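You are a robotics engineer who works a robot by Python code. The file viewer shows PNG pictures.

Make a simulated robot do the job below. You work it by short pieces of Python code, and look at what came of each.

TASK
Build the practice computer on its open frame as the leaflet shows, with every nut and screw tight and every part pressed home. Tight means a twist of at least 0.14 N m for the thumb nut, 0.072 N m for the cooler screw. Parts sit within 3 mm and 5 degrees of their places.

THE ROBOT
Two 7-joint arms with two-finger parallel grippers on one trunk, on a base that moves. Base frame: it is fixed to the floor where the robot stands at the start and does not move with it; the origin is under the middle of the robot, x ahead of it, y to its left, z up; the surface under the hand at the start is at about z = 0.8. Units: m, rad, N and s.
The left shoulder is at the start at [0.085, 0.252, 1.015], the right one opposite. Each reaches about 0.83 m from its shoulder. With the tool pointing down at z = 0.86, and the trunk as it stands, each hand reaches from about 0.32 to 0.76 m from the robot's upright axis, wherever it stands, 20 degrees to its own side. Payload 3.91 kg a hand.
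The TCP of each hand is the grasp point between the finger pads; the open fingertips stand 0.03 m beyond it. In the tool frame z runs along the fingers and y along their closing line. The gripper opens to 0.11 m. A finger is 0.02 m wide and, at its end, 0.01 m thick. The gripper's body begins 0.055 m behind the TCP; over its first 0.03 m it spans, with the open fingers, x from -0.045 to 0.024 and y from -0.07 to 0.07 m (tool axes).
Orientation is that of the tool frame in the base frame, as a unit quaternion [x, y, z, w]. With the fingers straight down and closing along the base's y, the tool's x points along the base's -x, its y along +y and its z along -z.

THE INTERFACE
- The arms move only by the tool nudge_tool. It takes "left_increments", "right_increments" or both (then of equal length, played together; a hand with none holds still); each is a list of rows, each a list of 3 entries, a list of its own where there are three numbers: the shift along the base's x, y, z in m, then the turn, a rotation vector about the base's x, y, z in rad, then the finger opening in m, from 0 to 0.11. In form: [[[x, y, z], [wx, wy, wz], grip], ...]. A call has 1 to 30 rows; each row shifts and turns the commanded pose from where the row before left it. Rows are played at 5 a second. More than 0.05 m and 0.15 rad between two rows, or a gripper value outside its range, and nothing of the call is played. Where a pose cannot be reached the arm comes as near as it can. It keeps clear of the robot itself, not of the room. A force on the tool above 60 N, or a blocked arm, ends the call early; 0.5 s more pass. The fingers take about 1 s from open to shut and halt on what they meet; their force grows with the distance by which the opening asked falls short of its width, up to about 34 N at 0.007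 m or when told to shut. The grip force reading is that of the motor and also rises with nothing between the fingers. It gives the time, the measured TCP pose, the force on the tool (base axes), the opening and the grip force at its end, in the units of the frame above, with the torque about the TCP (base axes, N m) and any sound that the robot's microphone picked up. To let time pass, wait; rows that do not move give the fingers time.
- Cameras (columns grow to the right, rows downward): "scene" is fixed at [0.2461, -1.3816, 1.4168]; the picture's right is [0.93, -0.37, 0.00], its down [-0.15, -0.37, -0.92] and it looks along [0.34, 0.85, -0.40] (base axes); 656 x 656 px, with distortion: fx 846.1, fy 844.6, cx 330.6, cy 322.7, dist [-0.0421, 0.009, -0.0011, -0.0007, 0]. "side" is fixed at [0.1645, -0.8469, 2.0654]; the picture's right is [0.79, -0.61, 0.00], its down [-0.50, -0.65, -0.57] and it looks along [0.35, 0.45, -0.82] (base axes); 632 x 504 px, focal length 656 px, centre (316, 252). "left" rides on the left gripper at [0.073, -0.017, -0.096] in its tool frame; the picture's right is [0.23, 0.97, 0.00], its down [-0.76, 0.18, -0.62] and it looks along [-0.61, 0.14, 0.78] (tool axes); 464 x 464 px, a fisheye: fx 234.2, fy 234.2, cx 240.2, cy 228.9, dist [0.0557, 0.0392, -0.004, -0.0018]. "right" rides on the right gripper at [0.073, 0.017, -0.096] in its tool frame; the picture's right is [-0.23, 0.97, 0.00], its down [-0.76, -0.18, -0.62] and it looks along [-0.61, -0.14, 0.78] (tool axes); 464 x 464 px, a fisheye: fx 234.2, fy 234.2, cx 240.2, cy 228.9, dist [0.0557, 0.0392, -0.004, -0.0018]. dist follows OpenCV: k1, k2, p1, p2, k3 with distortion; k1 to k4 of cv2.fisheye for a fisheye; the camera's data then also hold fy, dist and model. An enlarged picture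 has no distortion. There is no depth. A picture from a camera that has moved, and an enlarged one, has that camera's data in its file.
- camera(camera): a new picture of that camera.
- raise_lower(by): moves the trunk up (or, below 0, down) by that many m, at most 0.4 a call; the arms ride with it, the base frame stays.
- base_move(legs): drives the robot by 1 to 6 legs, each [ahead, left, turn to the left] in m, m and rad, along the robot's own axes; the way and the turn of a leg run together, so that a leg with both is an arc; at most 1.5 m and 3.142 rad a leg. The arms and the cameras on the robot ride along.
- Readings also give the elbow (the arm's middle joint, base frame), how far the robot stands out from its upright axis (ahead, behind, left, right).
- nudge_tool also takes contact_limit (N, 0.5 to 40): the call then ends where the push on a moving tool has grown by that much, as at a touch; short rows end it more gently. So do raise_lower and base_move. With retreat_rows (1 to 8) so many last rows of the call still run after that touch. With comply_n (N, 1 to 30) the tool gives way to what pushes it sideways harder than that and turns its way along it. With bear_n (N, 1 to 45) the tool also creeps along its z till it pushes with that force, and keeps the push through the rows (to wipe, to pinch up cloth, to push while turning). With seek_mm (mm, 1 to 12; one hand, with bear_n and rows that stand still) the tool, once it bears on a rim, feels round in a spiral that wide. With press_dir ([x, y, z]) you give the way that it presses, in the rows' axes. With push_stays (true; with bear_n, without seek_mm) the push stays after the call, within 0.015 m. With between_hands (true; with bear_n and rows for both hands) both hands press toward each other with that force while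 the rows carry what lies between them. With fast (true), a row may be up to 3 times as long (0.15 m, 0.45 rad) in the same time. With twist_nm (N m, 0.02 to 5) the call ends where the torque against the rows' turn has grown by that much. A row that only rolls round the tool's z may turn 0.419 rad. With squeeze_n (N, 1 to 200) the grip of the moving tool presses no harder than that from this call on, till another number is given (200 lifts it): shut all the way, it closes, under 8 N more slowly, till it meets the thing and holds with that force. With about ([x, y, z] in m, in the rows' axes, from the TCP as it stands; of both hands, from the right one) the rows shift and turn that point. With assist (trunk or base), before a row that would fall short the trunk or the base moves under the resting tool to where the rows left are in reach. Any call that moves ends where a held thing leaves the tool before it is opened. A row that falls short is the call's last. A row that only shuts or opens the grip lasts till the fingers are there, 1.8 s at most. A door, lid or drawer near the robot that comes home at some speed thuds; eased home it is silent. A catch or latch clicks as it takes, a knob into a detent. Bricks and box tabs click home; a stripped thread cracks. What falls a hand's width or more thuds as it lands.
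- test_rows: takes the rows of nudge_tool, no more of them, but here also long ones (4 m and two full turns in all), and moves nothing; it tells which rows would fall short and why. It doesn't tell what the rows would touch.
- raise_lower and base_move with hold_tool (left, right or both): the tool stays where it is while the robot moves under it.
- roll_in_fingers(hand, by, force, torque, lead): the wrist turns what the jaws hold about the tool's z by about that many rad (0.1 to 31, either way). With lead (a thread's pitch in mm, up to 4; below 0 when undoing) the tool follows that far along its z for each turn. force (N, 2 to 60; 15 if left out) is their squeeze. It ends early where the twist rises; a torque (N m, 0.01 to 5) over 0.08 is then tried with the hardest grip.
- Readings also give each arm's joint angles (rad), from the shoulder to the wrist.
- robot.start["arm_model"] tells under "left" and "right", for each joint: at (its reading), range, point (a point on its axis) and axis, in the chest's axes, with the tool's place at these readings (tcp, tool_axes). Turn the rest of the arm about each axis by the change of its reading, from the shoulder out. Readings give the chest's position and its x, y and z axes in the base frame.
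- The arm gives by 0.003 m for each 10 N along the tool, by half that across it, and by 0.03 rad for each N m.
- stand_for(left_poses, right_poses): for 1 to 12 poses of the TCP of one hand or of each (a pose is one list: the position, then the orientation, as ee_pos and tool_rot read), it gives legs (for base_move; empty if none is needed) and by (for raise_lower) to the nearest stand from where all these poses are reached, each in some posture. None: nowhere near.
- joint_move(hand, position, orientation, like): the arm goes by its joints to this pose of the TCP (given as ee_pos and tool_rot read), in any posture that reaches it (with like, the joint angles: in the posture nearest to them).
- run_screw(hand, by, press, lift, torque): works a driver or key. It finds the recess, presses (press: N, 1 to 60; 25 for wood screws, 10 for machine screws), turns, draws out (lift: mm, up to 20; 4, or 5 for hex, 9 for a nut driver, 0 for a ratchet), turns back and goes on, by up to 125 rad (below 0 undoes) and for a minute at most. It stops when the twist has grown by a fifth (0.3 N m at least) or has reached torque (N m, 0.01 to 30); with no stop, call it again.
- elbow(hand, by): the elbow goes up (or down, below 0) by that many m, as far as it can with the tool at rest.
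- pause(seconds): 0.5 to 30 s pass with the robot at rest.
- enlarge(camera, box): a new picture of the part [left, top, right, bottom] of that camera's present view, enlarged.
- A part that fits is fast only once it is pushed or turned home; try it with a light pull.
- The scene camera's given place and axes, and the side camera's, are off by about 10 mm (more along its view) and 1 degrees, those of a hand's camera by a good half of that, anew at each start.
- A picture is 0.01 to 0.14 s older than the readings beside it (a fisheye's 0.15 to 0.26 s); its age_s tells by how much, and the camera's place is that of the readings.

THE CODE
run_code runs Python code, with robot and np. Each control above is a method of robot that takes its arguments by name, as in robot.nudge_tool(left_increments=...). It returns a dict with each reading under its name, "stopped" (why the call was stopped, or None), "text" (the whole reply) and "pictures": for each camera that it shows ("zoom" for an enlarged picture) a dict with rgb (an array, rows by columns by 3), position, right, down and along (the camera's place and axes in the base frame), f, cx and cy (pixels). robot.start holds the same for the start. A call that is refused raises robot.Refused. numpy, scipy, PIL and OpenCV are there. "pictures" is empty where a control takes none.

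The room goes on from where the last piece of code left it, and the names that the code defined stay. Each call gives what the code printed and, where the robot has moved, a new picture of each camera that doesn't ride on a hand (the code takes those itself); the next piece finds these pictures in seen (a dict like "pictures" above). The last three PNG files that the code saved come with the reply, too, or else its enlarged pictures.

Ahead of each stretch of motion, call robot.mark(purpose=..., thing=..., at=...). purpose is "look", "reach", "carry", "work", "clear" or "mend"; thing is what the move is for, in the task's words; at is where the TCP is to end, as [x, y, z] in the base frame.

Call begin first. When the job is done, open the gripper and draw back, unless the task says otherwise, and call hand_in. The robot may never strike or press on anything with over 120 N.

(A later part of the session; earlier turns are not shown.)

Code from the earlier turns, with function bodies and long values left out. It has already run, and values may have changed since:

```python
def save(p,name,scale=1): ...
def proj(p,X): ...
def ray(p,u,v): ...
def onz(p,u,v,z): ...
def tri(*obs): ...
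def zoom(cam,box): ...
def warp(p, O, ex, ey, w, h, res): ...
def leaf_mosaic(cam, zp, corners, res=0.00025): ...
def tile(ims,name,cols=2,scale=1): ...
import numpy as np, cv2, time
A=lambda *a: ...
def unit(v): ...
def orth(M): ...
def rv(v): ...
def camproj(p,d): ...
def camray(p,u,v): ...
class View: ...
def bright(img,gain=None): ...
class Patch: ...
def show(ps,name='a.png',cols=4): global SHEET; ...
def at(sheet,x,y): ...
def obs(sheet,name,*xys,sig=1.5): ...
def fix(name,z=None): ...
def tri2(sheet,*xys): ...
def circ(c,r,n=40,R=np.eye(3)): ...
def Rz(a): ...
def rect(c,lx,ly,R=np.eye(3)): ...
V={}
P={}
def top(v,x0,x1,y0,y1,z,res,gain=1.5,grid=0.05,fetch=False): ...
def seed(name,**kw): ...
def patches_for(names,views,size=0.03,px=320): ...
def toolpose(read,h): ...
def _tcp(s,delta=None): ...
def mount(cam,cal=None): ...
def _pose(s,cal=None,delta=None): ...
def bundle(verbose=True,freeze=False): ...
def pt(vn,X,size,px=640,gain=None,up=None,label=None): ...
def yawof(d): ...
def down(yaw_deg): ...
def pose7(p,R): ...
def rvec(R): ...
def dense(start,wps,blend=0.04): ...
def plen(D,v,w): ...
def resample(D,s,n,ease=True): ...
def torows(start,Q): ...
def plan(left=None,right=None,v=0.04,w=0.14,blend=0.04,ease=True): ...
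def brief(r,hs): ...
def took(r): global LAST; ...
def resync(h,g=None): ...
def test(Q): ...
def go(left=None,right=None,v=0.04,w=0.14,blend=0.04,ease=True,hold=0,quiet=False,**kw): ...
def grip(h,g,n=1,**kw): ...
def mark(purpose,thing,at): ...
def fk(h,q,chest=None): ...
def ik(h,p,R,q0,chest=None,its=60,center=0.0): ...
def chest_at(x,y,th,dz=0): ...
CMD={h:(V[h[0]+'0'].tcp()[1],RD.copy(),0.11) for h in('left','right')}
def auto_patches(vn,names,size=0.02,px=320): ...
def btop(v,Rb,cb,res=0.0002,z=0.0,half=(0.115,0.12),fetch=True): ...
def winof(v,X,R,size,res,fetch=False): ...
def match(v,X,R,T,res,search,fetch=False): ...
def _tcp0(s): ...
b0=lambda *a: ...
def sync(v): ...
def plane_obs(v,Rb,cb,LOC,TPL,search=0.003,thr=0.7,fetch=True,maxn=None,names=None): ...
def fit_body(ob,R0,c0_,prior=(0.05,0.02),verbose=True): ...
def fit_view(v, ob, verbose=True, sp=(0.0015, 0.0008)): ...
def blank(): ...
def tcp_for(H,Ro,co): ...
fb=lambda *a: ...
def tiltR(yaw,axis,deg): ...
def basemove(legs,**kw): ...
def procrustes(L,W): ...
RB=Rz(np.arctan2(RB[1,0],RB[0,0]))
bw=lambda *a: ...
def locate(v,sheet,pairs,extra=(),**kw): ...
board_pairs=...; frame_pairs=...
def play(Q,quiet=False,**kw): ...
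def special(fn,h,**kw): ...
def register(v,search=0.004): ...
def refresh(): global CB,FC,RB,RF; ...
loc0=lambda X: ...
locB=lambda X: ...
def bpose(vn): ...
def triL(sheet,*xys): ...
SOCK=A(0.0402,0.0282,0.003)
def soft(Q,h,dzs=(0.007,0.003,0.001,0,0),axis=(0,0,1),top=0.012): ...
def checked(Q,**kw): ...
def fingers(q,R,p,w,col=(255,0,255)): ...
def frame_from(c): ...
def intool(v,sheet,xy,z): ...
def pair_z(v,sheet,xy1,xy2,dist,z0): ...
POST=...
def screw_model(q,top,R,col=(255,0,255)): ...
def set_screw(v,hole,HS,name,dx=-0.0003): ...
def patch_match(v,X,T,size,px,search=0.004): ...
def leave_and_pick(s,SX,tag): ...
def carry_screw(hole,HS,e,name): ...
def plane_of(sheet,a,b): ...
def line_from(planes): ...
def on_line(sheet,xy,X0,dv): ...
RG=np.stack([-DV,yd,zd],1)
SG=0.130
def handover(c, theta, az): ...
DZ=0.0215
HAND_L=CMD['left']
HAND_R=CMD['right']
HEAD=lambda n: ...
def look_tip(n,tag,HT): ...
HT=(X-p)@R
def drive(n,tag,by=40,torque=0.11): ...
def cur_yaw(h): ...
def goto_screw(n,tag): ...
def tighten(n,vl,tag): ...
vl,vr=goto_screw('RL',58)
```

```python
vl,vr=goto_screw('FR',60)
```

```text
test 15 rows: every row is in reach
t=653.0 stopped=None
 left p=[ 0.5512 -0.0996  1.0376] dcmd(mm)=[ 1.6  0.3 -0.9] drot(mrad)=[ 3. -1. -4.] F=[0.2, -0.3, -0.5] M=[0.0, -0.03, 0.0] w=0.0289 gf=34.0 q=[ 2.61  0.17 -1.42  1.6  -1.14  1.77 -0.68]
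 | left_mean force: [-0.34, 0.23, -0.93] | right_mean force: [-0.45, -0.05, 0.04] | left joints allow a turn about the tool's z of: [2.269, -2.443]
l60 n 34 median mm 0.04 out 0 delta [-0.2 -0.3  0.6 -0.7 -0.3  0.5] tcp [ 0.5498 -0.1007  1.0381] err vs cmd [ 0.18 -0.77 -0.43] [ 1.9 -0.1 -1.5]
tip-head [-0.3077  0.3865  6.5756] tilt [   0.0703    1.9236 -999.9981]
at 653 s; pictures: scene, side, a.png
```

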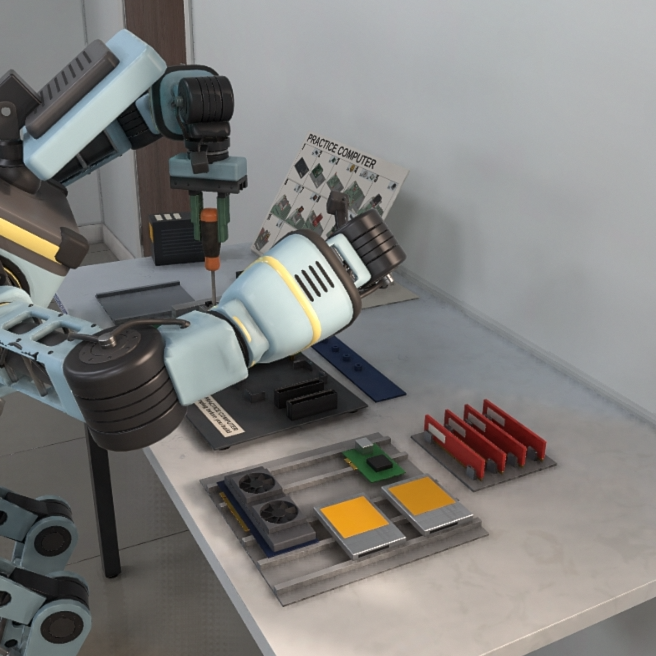

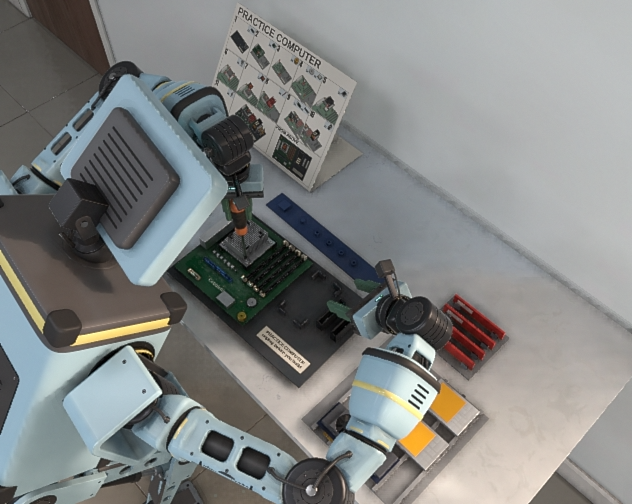

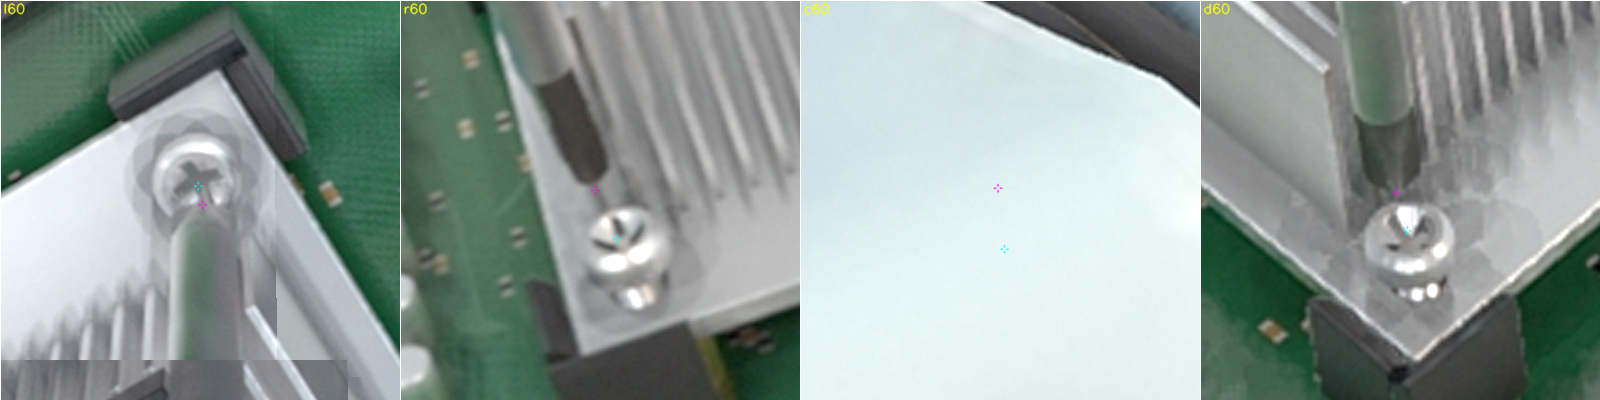

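```python
mark('work','cooler screw',CMD['left'][0]-A(0,0,0.012)); tot=0
for k in range(3):
    r=drive('FR',61); tot+=r['turned']
    if r['stopped'] or r['turned']<5: break
print('total',tot)
vr=View('right','r61'); d=View('side','d61'); vl=View('left','l61'); X=bw(*POST['FR'])+A(0,0,0.007)
fit_view(vr,board_pairs(vr)+frame_pairs(vr))
show([pt(v.name,X,0.03,440).line(circ(X-A(0,0,0.004),0.0045)) for v in(vr,d,vl)],'a.png')
```

```text
t=708.9 stopped=None
 left p=[ 0.5507 -0.1004  1.0325] dcmd(mm)=[ 1.1 -0.5 -6. ] drot(mrad)=[    3.     9. -1670.] F=[-0.4, 0.5, -0.7] M=[-0.02, 0.01, 0.0] w=0.0289 gf=34.2 q=[ 2.34  0.1  -1.13  1.6  -1.37  2.03 -2.26]
 | turned: 13.195
[0.5261, 0.1724, 1.0854]
t=743.1 stopped=the twist has grown
 left p=[ 0.5513 -0.1006  1.0244] dcmd(mm)=[ 0.7 -0.  -8. ] drot(mrad)=[  -7.   -8. 1899.] F=[-0.2, 0.3, 0.9] M=[0.01, -0.02, 0.0] w=0.0289 gf=33.9 q=[ 2.42  0.15 -1.25  1.64 -1.3   1.9  -0.38]
 | turned: 12.235 | stopped: the twist has grown
[0.5245, 0.1884, 1.1111]
total 25.43
r61 n 33 median mm 0.09 out 0 delta [ 0.  -1.   0.4 -0.2 -1.  -0.7] tcp [ 0.6058 -0.396   1.0191] err vs cmd [-0.71 -1.36 -3.43] [ 0.8  2.2 -2.7]
at 743 s; pictures: scene, side, a.png
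```

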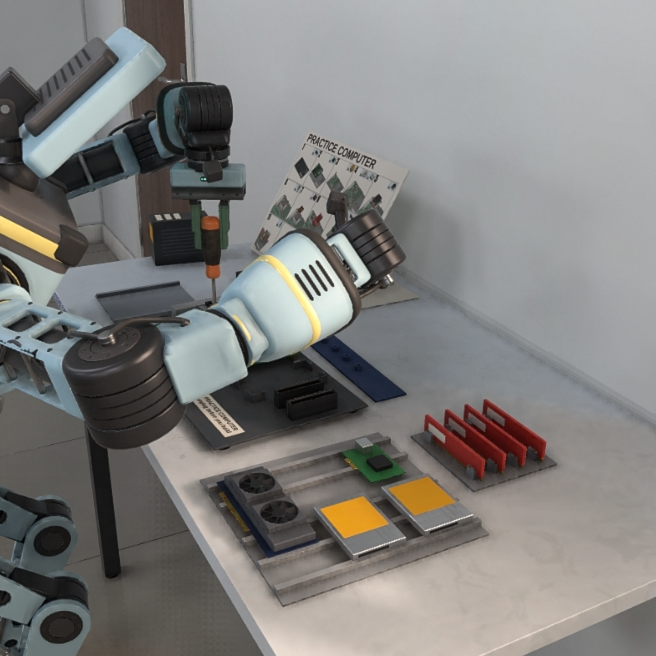

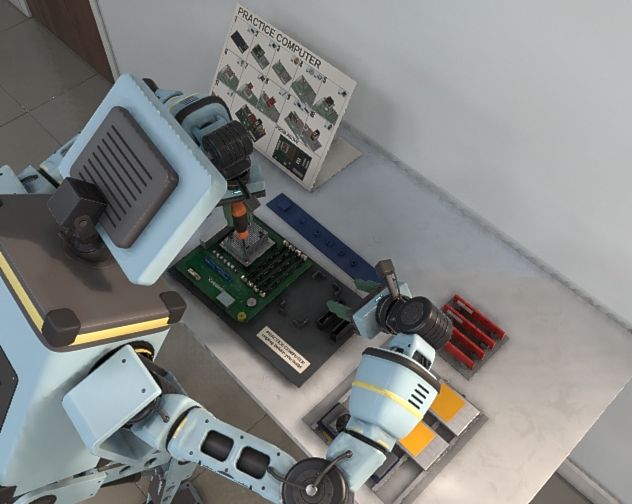

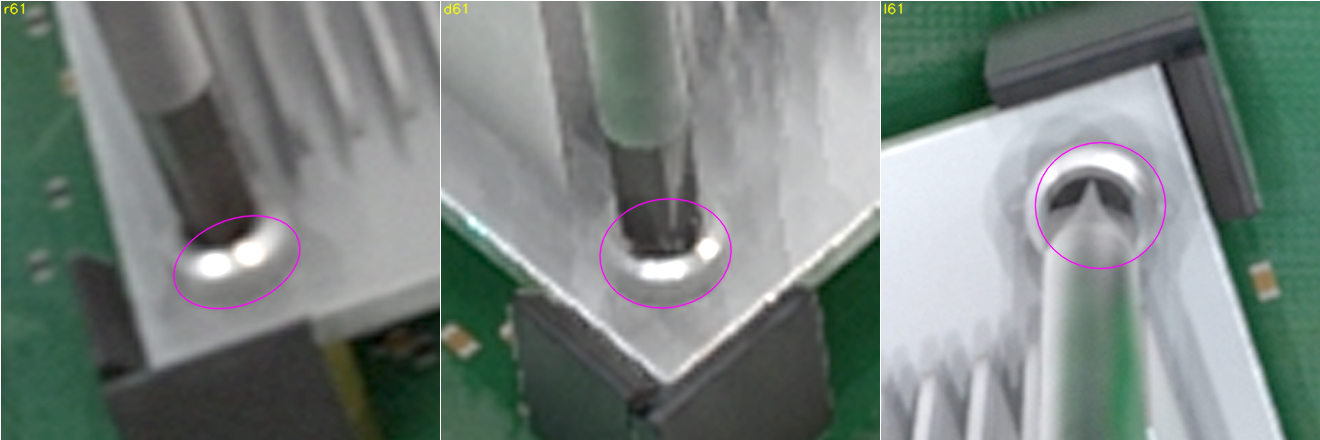

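```python
import inspect
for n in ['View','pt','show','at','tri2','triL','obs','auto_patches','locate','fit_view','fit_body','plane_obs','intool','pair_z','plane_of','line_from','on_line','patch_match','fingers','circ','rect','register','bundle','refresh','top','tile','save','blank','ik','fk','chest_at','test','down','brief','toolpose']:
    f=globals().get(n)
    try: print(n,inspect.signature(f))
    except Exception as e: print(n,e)
print([m for m in dir(View) if not m.startswith('__')])
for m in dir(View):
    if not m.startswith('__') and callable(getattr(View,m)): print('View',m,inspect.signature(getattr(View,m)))
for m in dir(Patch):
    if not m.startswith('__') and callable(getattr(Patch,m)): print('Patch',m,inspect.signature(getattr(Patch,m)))
print(list(V.keys()))
print(list(P.keys()))
print(HAND_L,HAND_R,RG,HT,DZ,SG)
from PIL import Image
a=robot.camera(camera='scene')['pictures']['scene']['rgb']; b=robot.camera(camera='side')['pictures']['side']['rgb']
Image.fromarray(a).save('a.png'); Image.fromarray(b).save('b.png')
```

```text
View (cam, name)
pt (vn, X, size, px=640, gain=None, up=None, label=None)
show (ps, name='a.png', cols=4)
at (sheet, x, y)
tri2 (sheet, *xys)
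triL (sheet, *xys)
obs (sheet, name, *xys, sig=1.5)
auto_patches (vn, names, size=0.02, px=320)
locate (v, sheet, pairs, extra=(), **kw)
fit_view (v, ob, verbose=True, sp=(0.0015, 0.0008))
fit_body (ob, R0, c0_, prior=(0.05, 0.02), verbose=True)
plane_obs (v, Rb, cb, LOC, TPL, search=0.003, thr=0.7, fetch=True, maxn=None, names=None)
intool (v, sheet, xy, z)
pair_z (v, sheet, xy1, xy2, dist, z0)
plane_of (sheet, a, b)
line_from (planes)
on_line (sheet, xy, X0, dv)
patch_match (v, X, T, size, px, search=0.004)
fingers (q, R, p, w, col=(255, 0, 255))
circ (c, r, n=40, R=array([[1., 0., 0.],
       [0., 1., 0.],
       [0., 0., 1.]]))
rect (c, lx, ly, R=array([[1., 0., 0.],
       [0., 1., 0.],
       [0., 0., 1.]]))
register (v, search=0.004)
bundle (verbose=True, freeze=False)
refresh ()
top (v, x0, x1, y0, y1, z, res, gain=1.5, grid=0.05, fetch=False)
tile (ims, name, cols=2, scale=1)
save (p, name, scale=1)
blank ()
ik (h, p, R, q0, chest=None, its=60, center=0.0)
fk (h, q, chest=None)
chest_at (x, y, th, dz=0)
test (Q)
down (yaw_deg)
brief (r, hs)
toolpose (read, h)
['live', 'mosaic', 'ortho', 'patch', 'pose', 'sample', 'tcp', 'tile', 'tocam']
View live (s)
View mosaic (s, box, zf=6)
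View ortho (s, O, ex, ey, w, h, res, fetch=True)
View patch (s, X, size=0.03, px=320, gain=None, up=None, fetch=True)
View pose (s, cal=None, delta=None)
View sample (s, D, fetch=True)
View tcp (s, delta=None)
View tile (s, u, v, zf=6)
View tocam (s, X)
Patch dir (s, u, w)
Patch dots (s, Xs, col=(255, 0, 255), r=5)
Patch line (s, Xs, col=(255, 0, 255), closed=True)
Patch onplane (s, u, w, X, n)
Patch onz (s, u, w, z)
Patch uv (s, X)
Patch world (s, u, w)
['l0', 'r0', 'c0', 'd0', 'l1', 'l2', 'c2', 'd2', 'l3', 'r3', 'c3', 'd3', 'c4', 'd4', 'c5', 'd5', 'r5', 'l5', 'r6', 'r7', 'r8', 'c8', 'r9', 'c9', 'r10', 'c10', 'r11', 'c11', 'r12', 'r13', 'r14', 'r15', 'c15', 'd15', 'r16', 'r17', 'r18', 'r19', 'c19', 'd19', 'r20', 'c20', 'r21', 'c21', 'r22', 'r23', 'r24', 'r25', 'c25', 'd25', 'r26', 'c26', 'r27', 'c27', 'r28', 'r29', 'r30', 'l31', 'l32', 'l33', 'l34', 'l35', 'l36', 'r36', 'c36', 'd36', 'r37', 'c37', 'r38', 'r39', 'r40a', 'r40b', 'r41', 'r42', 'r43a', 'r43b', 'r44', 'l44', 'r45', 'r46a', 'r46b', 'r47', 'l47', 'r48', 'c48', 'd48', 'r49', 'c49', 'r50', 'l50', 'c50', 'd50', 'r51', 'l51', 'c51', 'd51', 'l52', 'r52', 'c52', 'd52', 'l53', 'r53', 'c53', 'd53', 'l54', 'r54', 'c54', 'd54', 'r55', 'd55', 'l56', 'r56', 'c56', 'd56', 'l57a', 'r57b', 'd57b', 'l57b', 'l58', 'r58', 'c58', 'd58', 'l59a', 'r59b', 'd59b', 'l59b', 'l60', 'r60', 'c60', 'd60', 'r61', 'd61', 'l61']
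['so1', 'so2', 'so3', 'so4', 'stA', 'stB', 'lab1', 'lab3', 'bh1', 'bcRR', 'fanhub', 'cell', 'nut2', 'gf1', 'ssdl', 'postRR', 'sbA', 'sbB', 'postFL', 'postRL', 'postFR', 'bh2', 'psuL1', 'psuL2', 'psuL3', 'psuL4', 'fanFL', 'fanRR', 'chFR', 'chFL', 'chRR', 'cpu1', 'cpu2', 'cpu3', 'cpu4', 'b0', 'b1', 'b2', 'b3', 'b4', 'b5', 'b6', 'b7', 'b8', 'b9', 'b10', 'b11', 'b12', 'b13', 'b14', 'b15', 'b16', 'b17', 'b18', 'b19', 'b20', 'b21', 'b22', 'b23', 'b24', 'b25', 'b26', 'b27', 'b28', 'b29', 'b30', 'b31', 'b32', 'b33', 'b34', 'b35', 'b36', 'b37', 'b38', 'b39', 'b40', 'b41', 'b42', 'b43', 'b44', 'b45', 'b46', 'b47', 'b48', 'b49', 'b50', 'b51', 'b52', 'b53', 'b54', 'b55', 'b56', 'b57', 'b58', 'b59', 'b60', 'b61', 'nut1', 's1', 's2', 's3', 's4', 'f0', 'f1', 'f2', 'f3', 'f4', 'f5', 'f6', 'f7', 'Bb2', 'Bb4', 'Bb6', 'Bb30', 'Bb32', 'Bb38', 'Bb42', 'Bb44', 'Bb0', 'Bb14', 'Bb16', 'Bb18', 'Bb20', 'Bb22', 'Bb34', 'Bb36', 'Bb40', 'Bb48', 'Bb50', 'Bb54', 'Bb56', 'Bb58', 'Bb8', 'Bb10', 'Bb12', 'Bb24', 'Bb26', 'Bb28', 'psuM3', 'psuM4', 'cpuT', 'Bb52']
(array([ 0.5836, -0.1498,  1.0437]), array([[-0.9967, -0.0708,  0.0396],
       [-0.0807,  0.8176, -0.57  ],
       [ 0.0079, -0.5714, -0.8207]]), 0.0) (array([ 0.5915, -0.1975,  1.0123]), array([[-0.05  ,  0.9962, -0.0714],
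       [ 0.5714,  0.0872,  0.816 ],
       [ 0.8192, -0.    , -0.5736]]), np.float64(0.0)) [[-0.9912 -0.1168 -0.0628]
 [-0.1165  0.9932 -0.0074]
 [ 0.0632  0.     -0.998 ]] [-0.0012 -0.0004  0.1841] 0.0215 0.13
at 743 s; pictures: a.png, b.png
```

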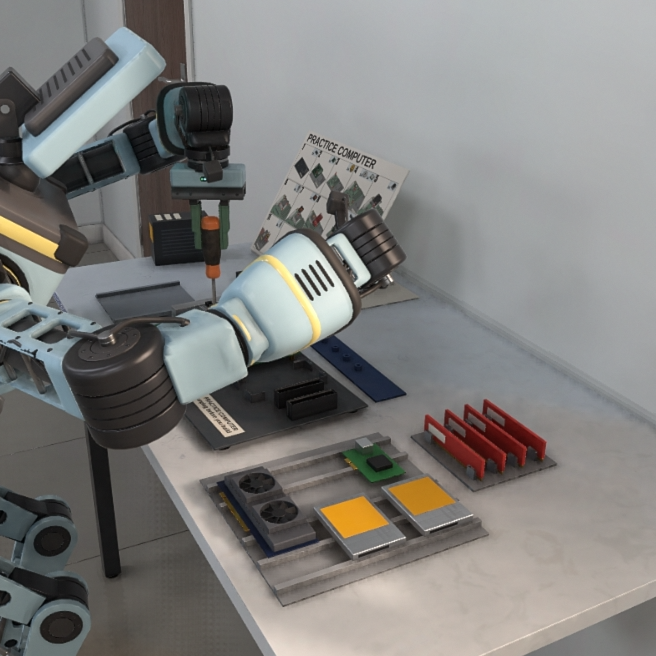

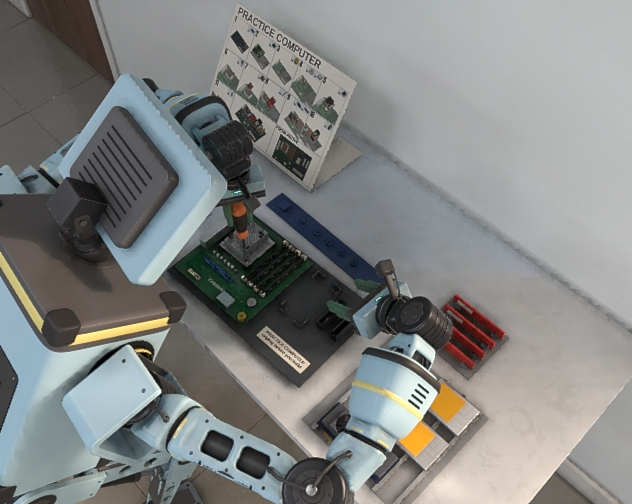

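```python
pL,RL_,gL=CMD['left']; pR,RR_,gR=CMD['right']
preR=HAND_R[0]-0.06*HAND_R[1][:,2]
QL=plan(left=[(pL+A(0,0,0.012),RL_,0.0),(pL+A(0,0,0.06),RL_,0.0),(HAND_L[0],HAND_L[1],0.0)],v=0.03,w=0.13,blend=0.015)
QR=plan(right=[(preR,HAND_R[1],0.05)],v=0.03)
nl,nr=len(QL['left']),len(QR['right']); print(nl,nr)
Q={'left':QL['left']+[QL['left'][-1]]*2,'right':[CMD['right']]*(nl-nr+1)+QR['right']+[QR['right'][-1]]}
for p,R,g in Q['left']: print(np.round(p,3),np.round(p+R@HT,3))
rr=test(Q); print(rr['text'][:400])
```

```text
13 7
[ 0.551 -0.1    1.037] [ 0.552 -0.1    0.852]
[ 0.551 -0.1    1.06 ] [ 0.552 -0.1    0.876]
[ 0.552 -0.102  1.082] [ 0.556 -0.107  0.899]
[ 0.556 -0.107  1.078] [ 0.566 -0.123  0.895]
[ 0.559 -0.113  1.074] [ 0.574 -0.139  0.893]
[ 0.562 -0.118  1.07 ] [ 0.581 -0.156  0.891]
[ 0.566 -0.123  1.066] [ 0.586 -0.172  0.89 ]
[ 0.569 -0.128  1.061] [ 0.59  -0.189  0.889]
[ 0.573 -0.133  1.057] [ 0.593 -0.206  0.889]
[ 0.576 -0.138  1.053] [ 0.594 -0.222  0.89 ]
[ 0.58  -0.144  1.049] [ 0.594 -0.237  0.891]
[ 0.582 -0.148  1.045] [ 0.593 -0.249  0.892]
[ 0.584 -0.15   1.044] [ 0.592 -0.255  0.893]
[ 0.584 -0.15   1.044] [ 0.592 -0.255  0.893]
[ 0.584 -0.15   1.044] [ 0.592 -0.255  0.893]
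test 15 rows: every row is in reach
every row is in reach
at 743 s; pictures: scene, side
```

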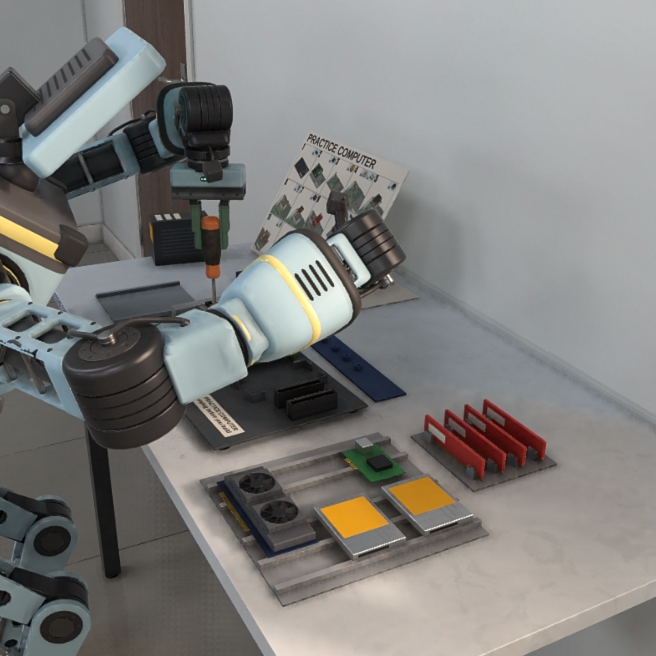

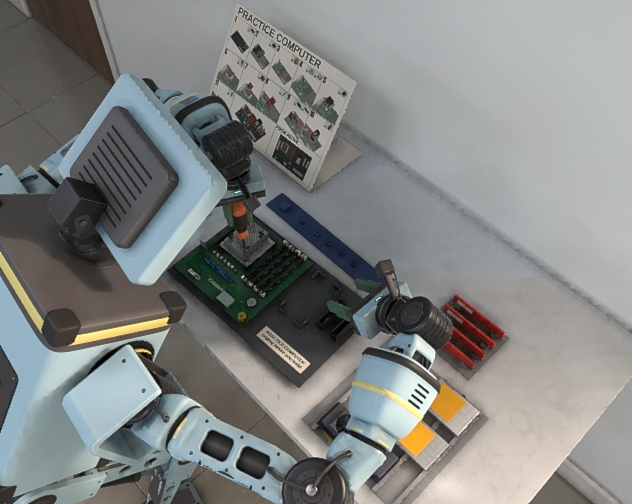

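```python
mark('carry','screwdriver',HAND_L[0])
r=play(Q)
v=View('right','r62'); vl=View('left','l62')
Rl,pl=vl.tcp(); Rr,pr=v.tcp()
tip=pl+Rl@HT; ax=-Rl[:,2]
neck=tip+ax*0.13
print('neck in right tool',Rr.T@(neck-pr),'axis in right tool',Rr.T@ax)
q=pt('r62',neck,0.16,640); q.line([tip,tip+ax*0.206],closed=False); q.dots([neck])
q2=pt('l62',bw(SOCK[0],SOCK[1],0.04),0.16,640)
show([q,q2],'a.png',2)
```

```text
t=746.3 stopped=None
 left p=[ 0.5844 -0.1497  1.0427] dcmd(mm)=[ 0.8  0.1 -1. ] drot(mrad)=[ 3.  2. -2.] F=[0.3, 0.4, -0.4] M=[0.02, -0.02, 0.0] w=0.0289 gf=34.0 q=[ 2.25  0.26 -1.1   1.7  -1.42  1.44 -1.56]
 right p=[ 0.5967 -0.2476  1.0457] dcmd(mm)=[ 0.9 -1.1 -1. ] drot(mrad)=[-4.  5.  1.] F=[0.4, 0.4, 0.4] M=[0.03, -0.01, 0.01] w=0.0497 gf=0.1 q=[ 2.5   1.02 -1.57  1.83  2.53 -1.14  2.24]
 | left joints allow a turn about the tool's z of: [1.396, -4.887] | right joints allow a turn about the tool's z of: [1.047, -5.585]
neck in right tool [-0.0005 -0.0031  0.0817] axis in right tool [ 0.9999  0.0075 -0.0066]
at 746 s; pictures: scene, side, a.png
```

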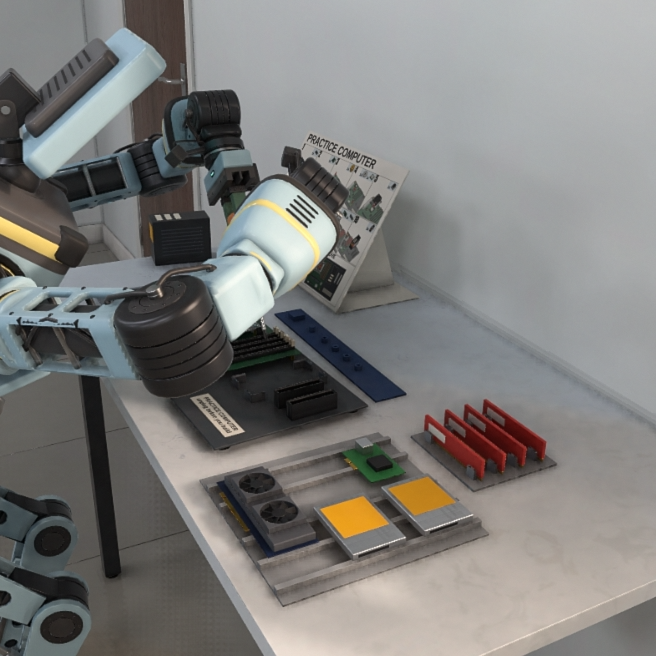

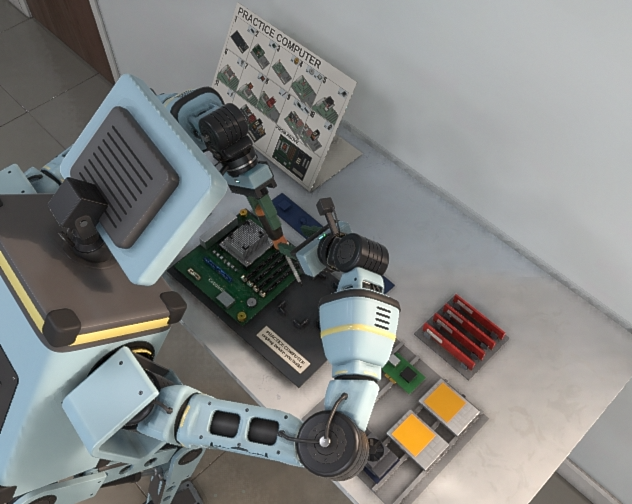

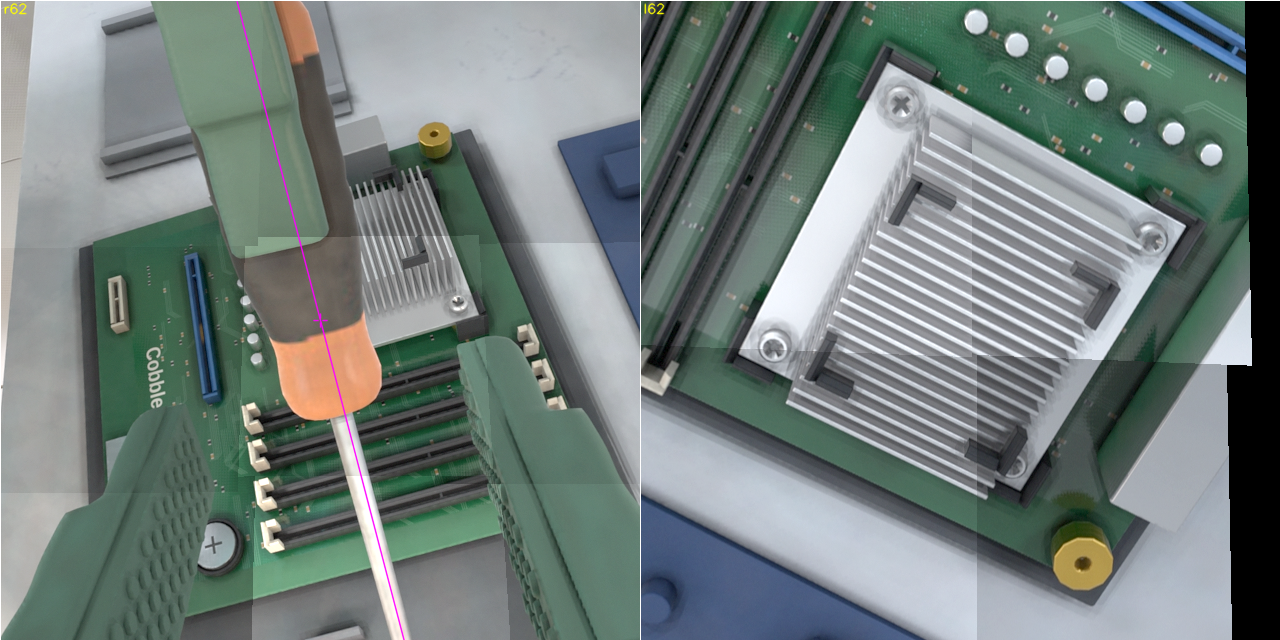

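```python
for vn in ['r62','l62']:
    try:
        fit_view(V[vn],board_pairs(V[vn])+frame_pairs(V[vn]))
    except Exception as e: print(vn,e)
up=RB[:,0]
ps=[pt('r62',bw(-0.03,-0.065,0.01),0.09,640),pt('r62',bw(0.11,-0.065,0.01),0.09,640),pt('r62',bw(-0.07,0.03,0.01),0.13,640),pt('r62',bw(0.04,-0.065,0.01),0.09,640)]
show(ps,'a.png',2)
ps=[pt('l62',bw(-0.03,-0.065,0.01),0.09,640),pt('l62',bw(0.11,-0.065,0.01),0.09,640),pt('l62',bw(-0.07,0.03,0.01),0.13,640),pt('l62',bw(SOCK[0],SOCK[1],0.045),0.09,640)]
show(ps,'b.png',2)
```

```text
r62 n 21 median mm 0.05 out 0 delta [ 0.2 -0.7 -1.2 -0.2 -3.  -0.8] tcp [ 0.5967 -0.25    1.0446] err vs cmd [ 0.9  -3.52 -2.14] [-3.   3.7 -1.4]
l62 n 38 median mm 0.04 out 0 delta [ 1.7 -0.1 -0.8 -0.4 -1.1  0.6] tcp [ 0.5841 -0.1512  1.0426] err vs cmd [ 0.45 -1.41 -1.06] [ 2.7  0.8 -1.7]
at 746 s; pictures: a.png, b.png
```

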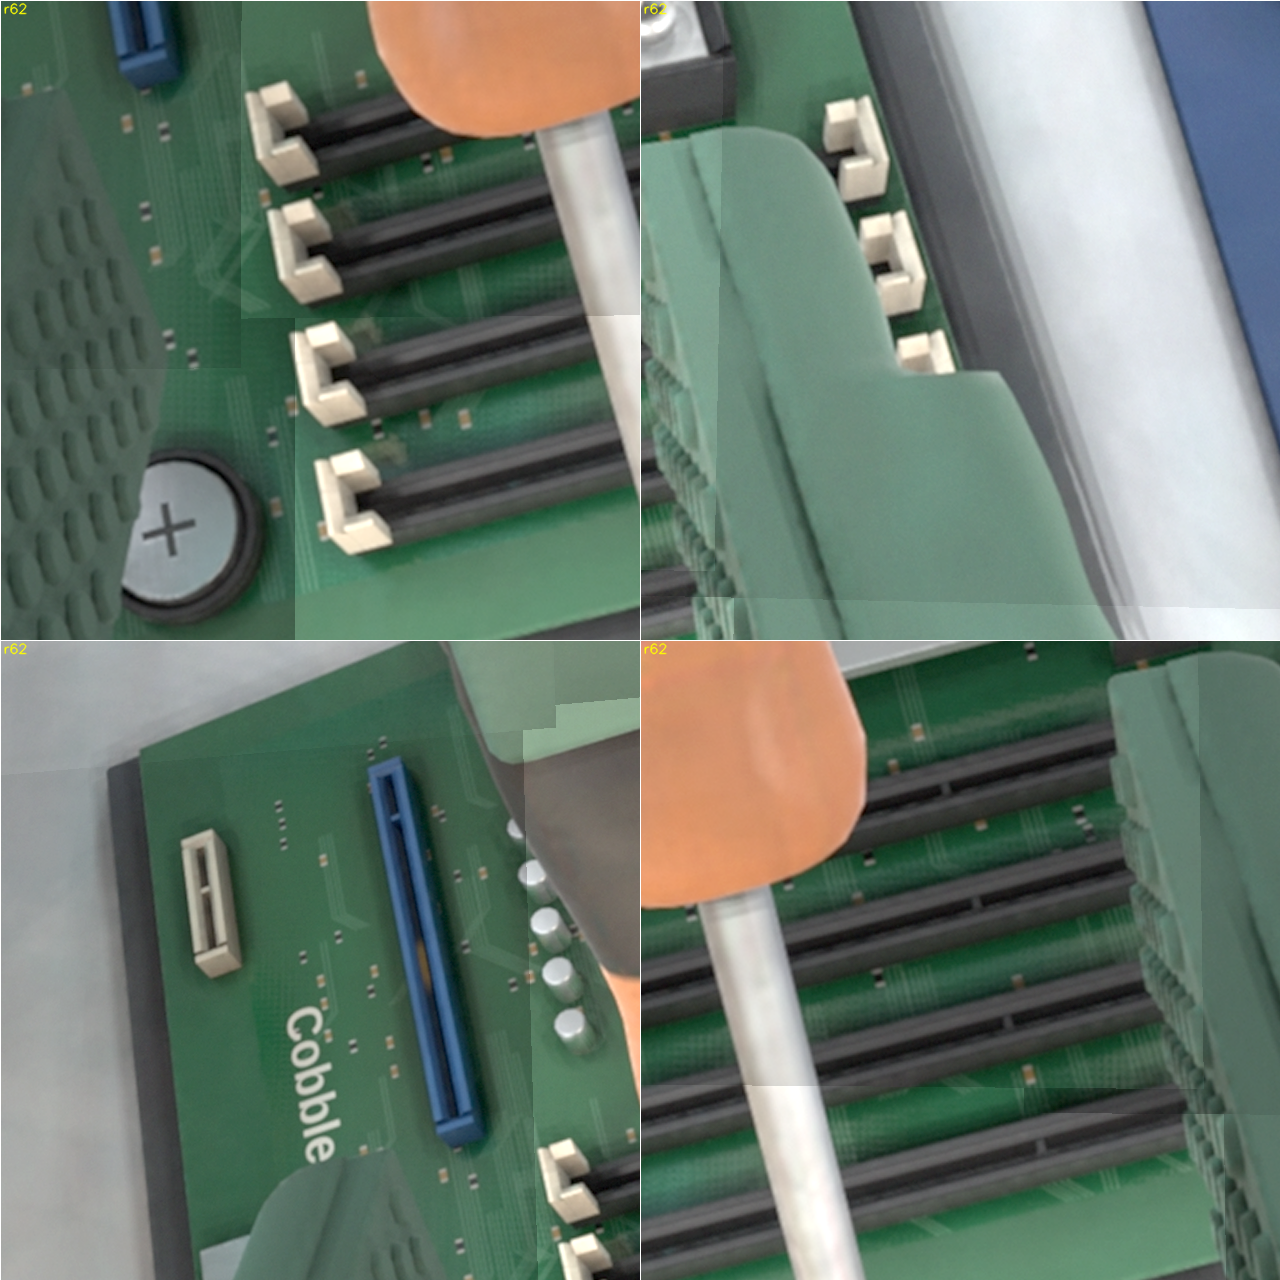

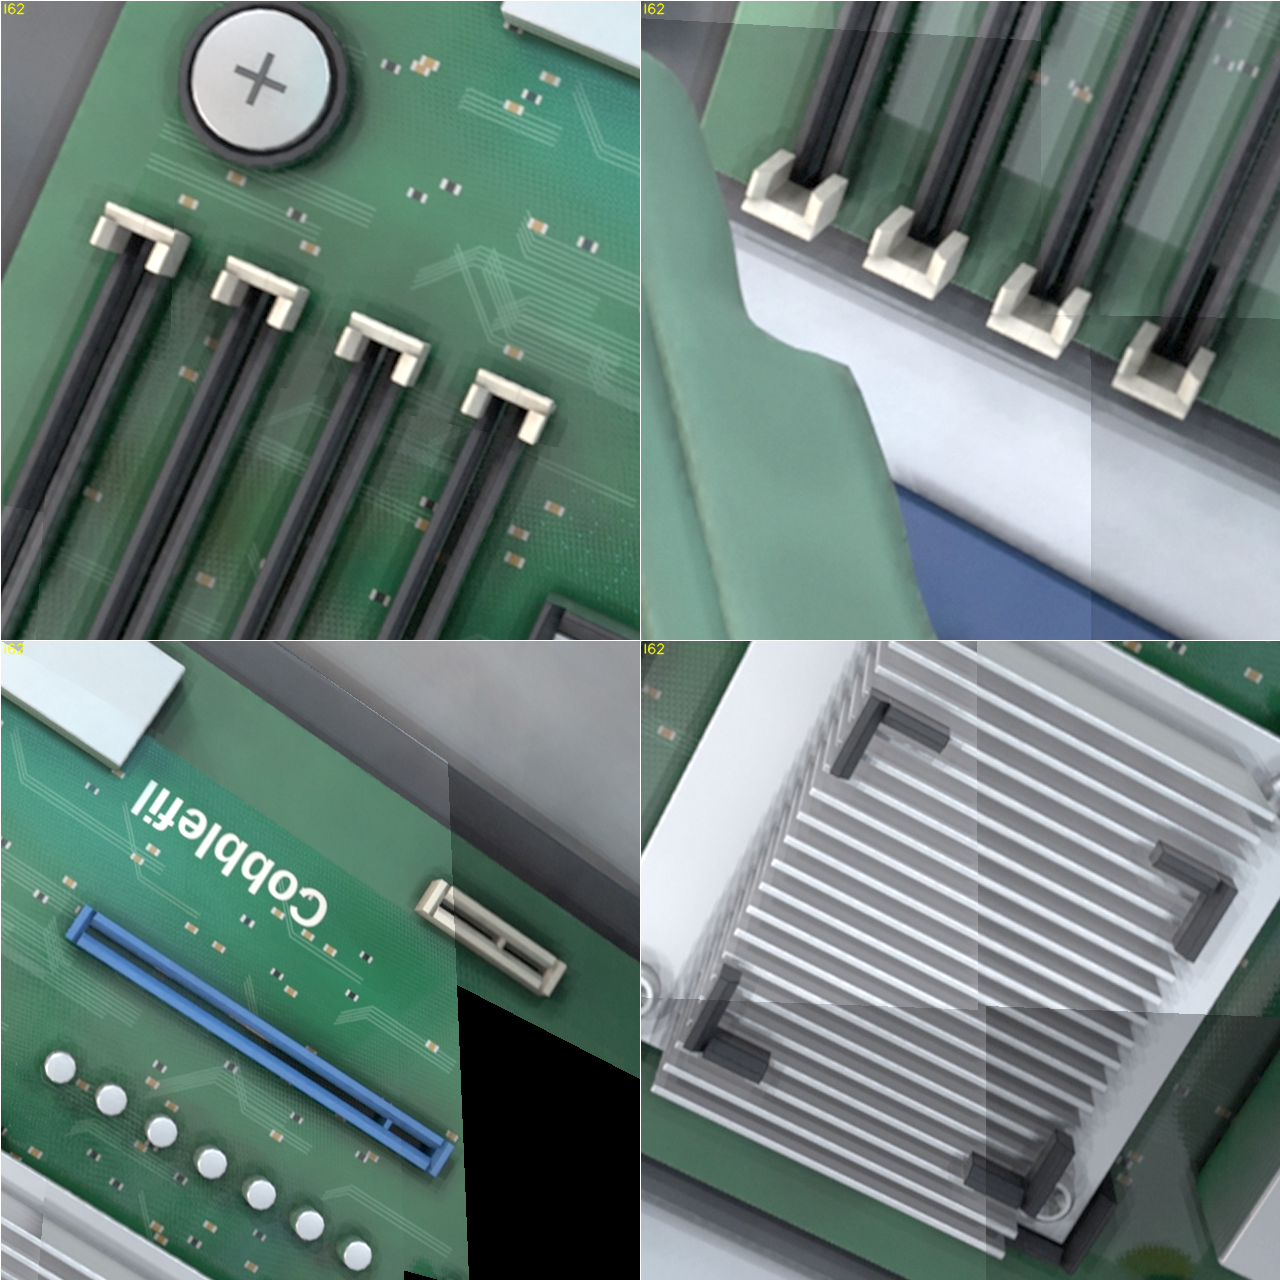

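```python
up=RB[:,0]
ps=[]
for vn in ['r62','l62']:
    for X,s in [(bw(-0.027,-0.045,0.016),0.04),(bw(-0.027,-0.085,0.016),0.04),(bw(0.107,-0.045,0.016),0.04)]:
        ps.append(pt(vn,X,s,480,up=up))
show(ps,'a.png',3); SA=ps
ps=[]
for vn in ['r62','l62']:
    for X,s in [(bw(-0.049,-0.012,0.008),0.03),(bw(-0.049,0.068,0.008),0.04),(bw(-0.095,0.059,0.008),0.05)]:
        ps.append(pt(vn,X,s,480,up=up))
show(ps,'b.png',3); SB=ps
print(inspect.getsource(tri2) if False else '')
```

```text
at 746 s; pictures: a.png, b.png
```

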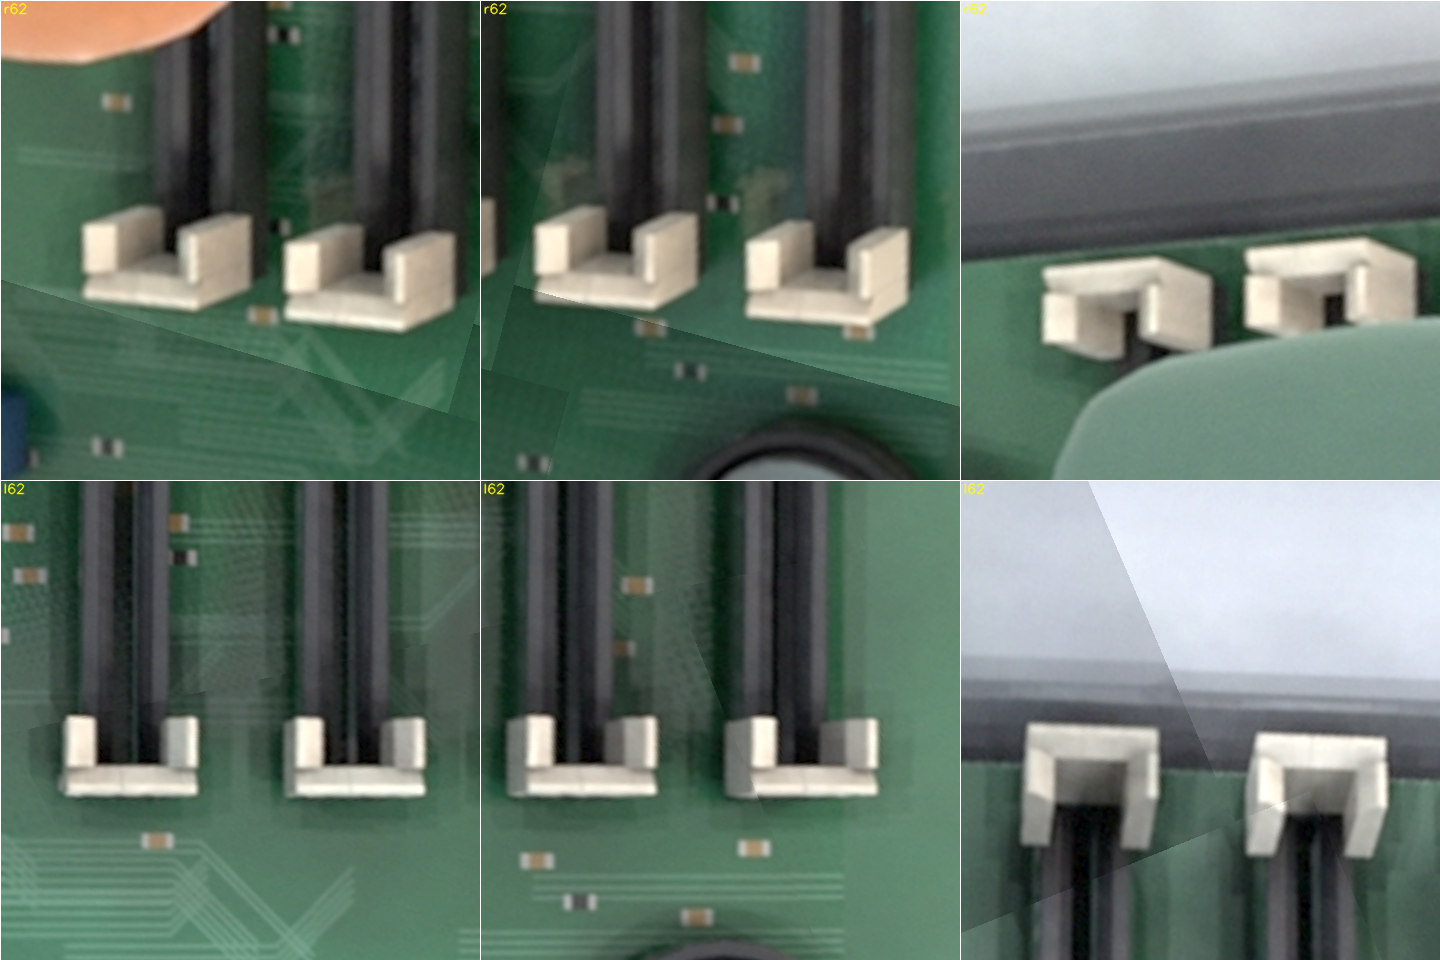

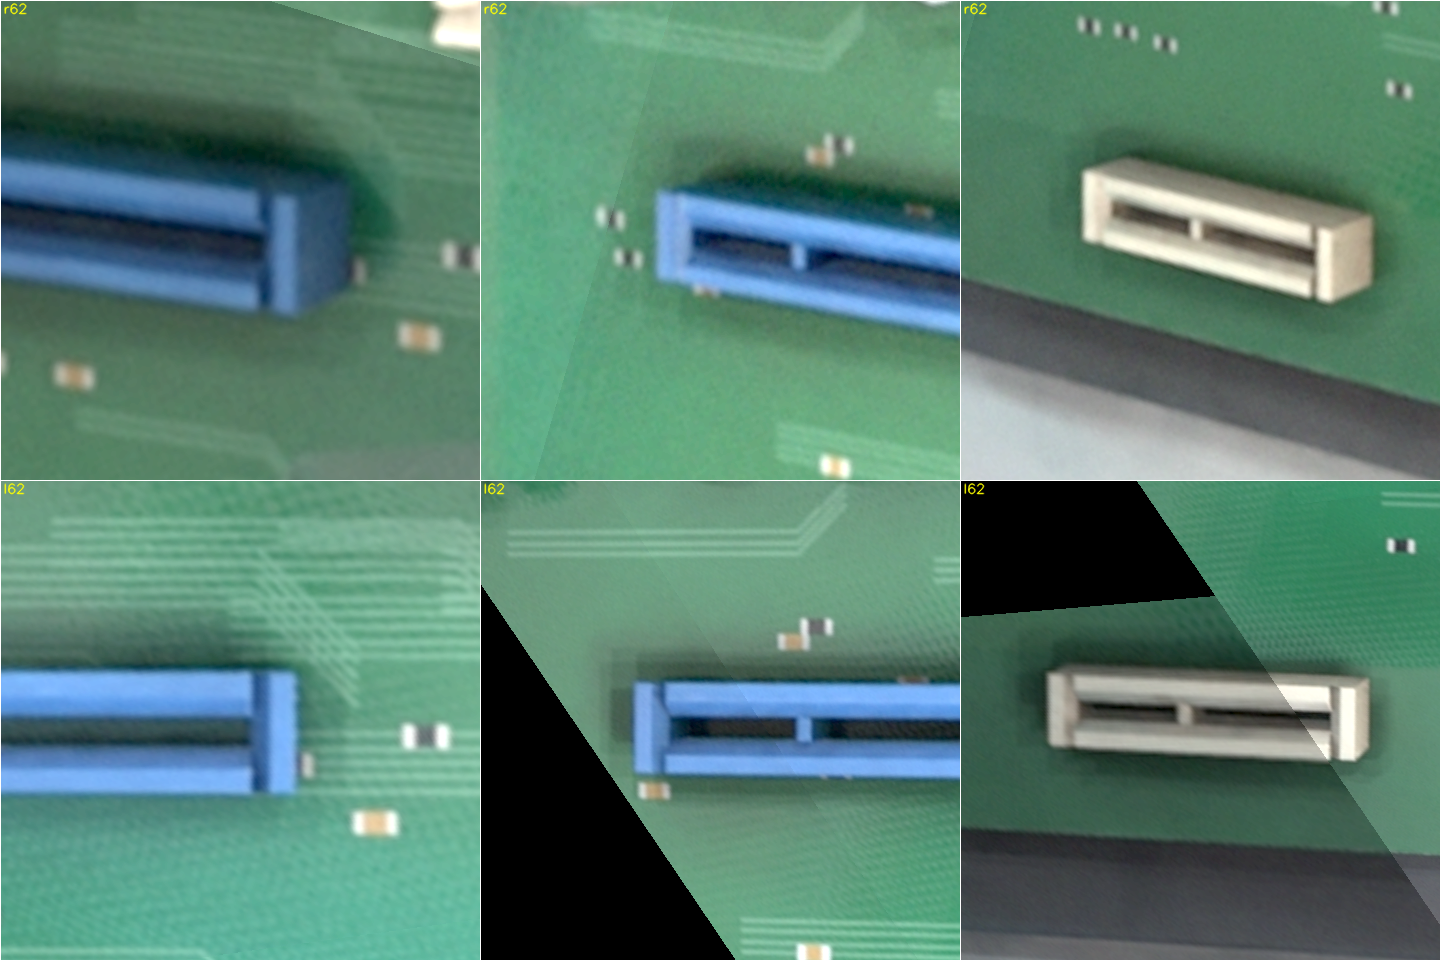

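```python
sa=show(SA,'a.png',3); sb=show(SB,'b.png',3); blank()
print(type(sa))
def TL(s,name,*xys):
    r=triL(s,*xys); print(name,r); return r
# RAM front latches: outer top corners of the end wall (left, right)
TL(sa,'s1 fL',(84,297),(65,795)); TL(sa,'s1 fR',(197,308),(198,795))
TL(sa,'s2 fL',(286,319),(294,796)); TL(sa,'s2 fR',(403,330),(425,796))
TL(sa,'s3 fL',(536,301),(525,795)); TL(sa,'s3 fR',(653,308),(657,795))
TL(sa,'s4 fL',(747,316),(753,795)); TL(sa,'s4 fR',(869,324),(878,795))
TL(sa,'s1 rL',(1043,268),(1028,724)); TL(sa,'s1 rR',(1158,257),(1158,728))
TL(sa,'s2 rL',(1246,249),(1256,734)); TL(sa,'s2 rR',(1367,238),(1386,738))
TL(sb,'blue R rear',(297,196),(296,671)); TL(sb,'blue R front',(296,316),(296,793))
TL(sb,'blue L rear',(657,190),(635,682)); TL(sb,'blue L front',(657,279),(635,773))
TL(sb,'blue key',(799,255),(804,729))
TL(sb,'white L rear',(1083,169),(1047,672)); TL(sb,'white L front',(1083,239),(1047,746))
TL(sb,'white R rear',(1333,229),(1355,687)); TL(sb,'white R front',(1333,302),(1355,760))
TL(sb,'white key',(1196,229),(1185,714))
```

```text
<class 'NoneType'>
Traceback (most recent call last):
  File "code103", line 6, in <module>
    TL(sa,'s1 fL',(84,297),(65,795)); TL(sa,'s1 fR',(197,308),(198,795))
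    ~~^^^^^^^^^^^^^^^^^^^^^^^^^^^^^^
  File "code103", line 4, in TL
    r=triL(s,*xys); print(name,r); return r
  File "code48", line 7, in triL
    q,u,w=at(sheet,x,y); o,d=q.world(u,w); R,c=bpose(q.v.name); o=(o-c)@R; d=d@R
          ~~^^^^^^^^^^^
KeyError: None
at 746 s; pictures: a.png, b.png, z.png
```

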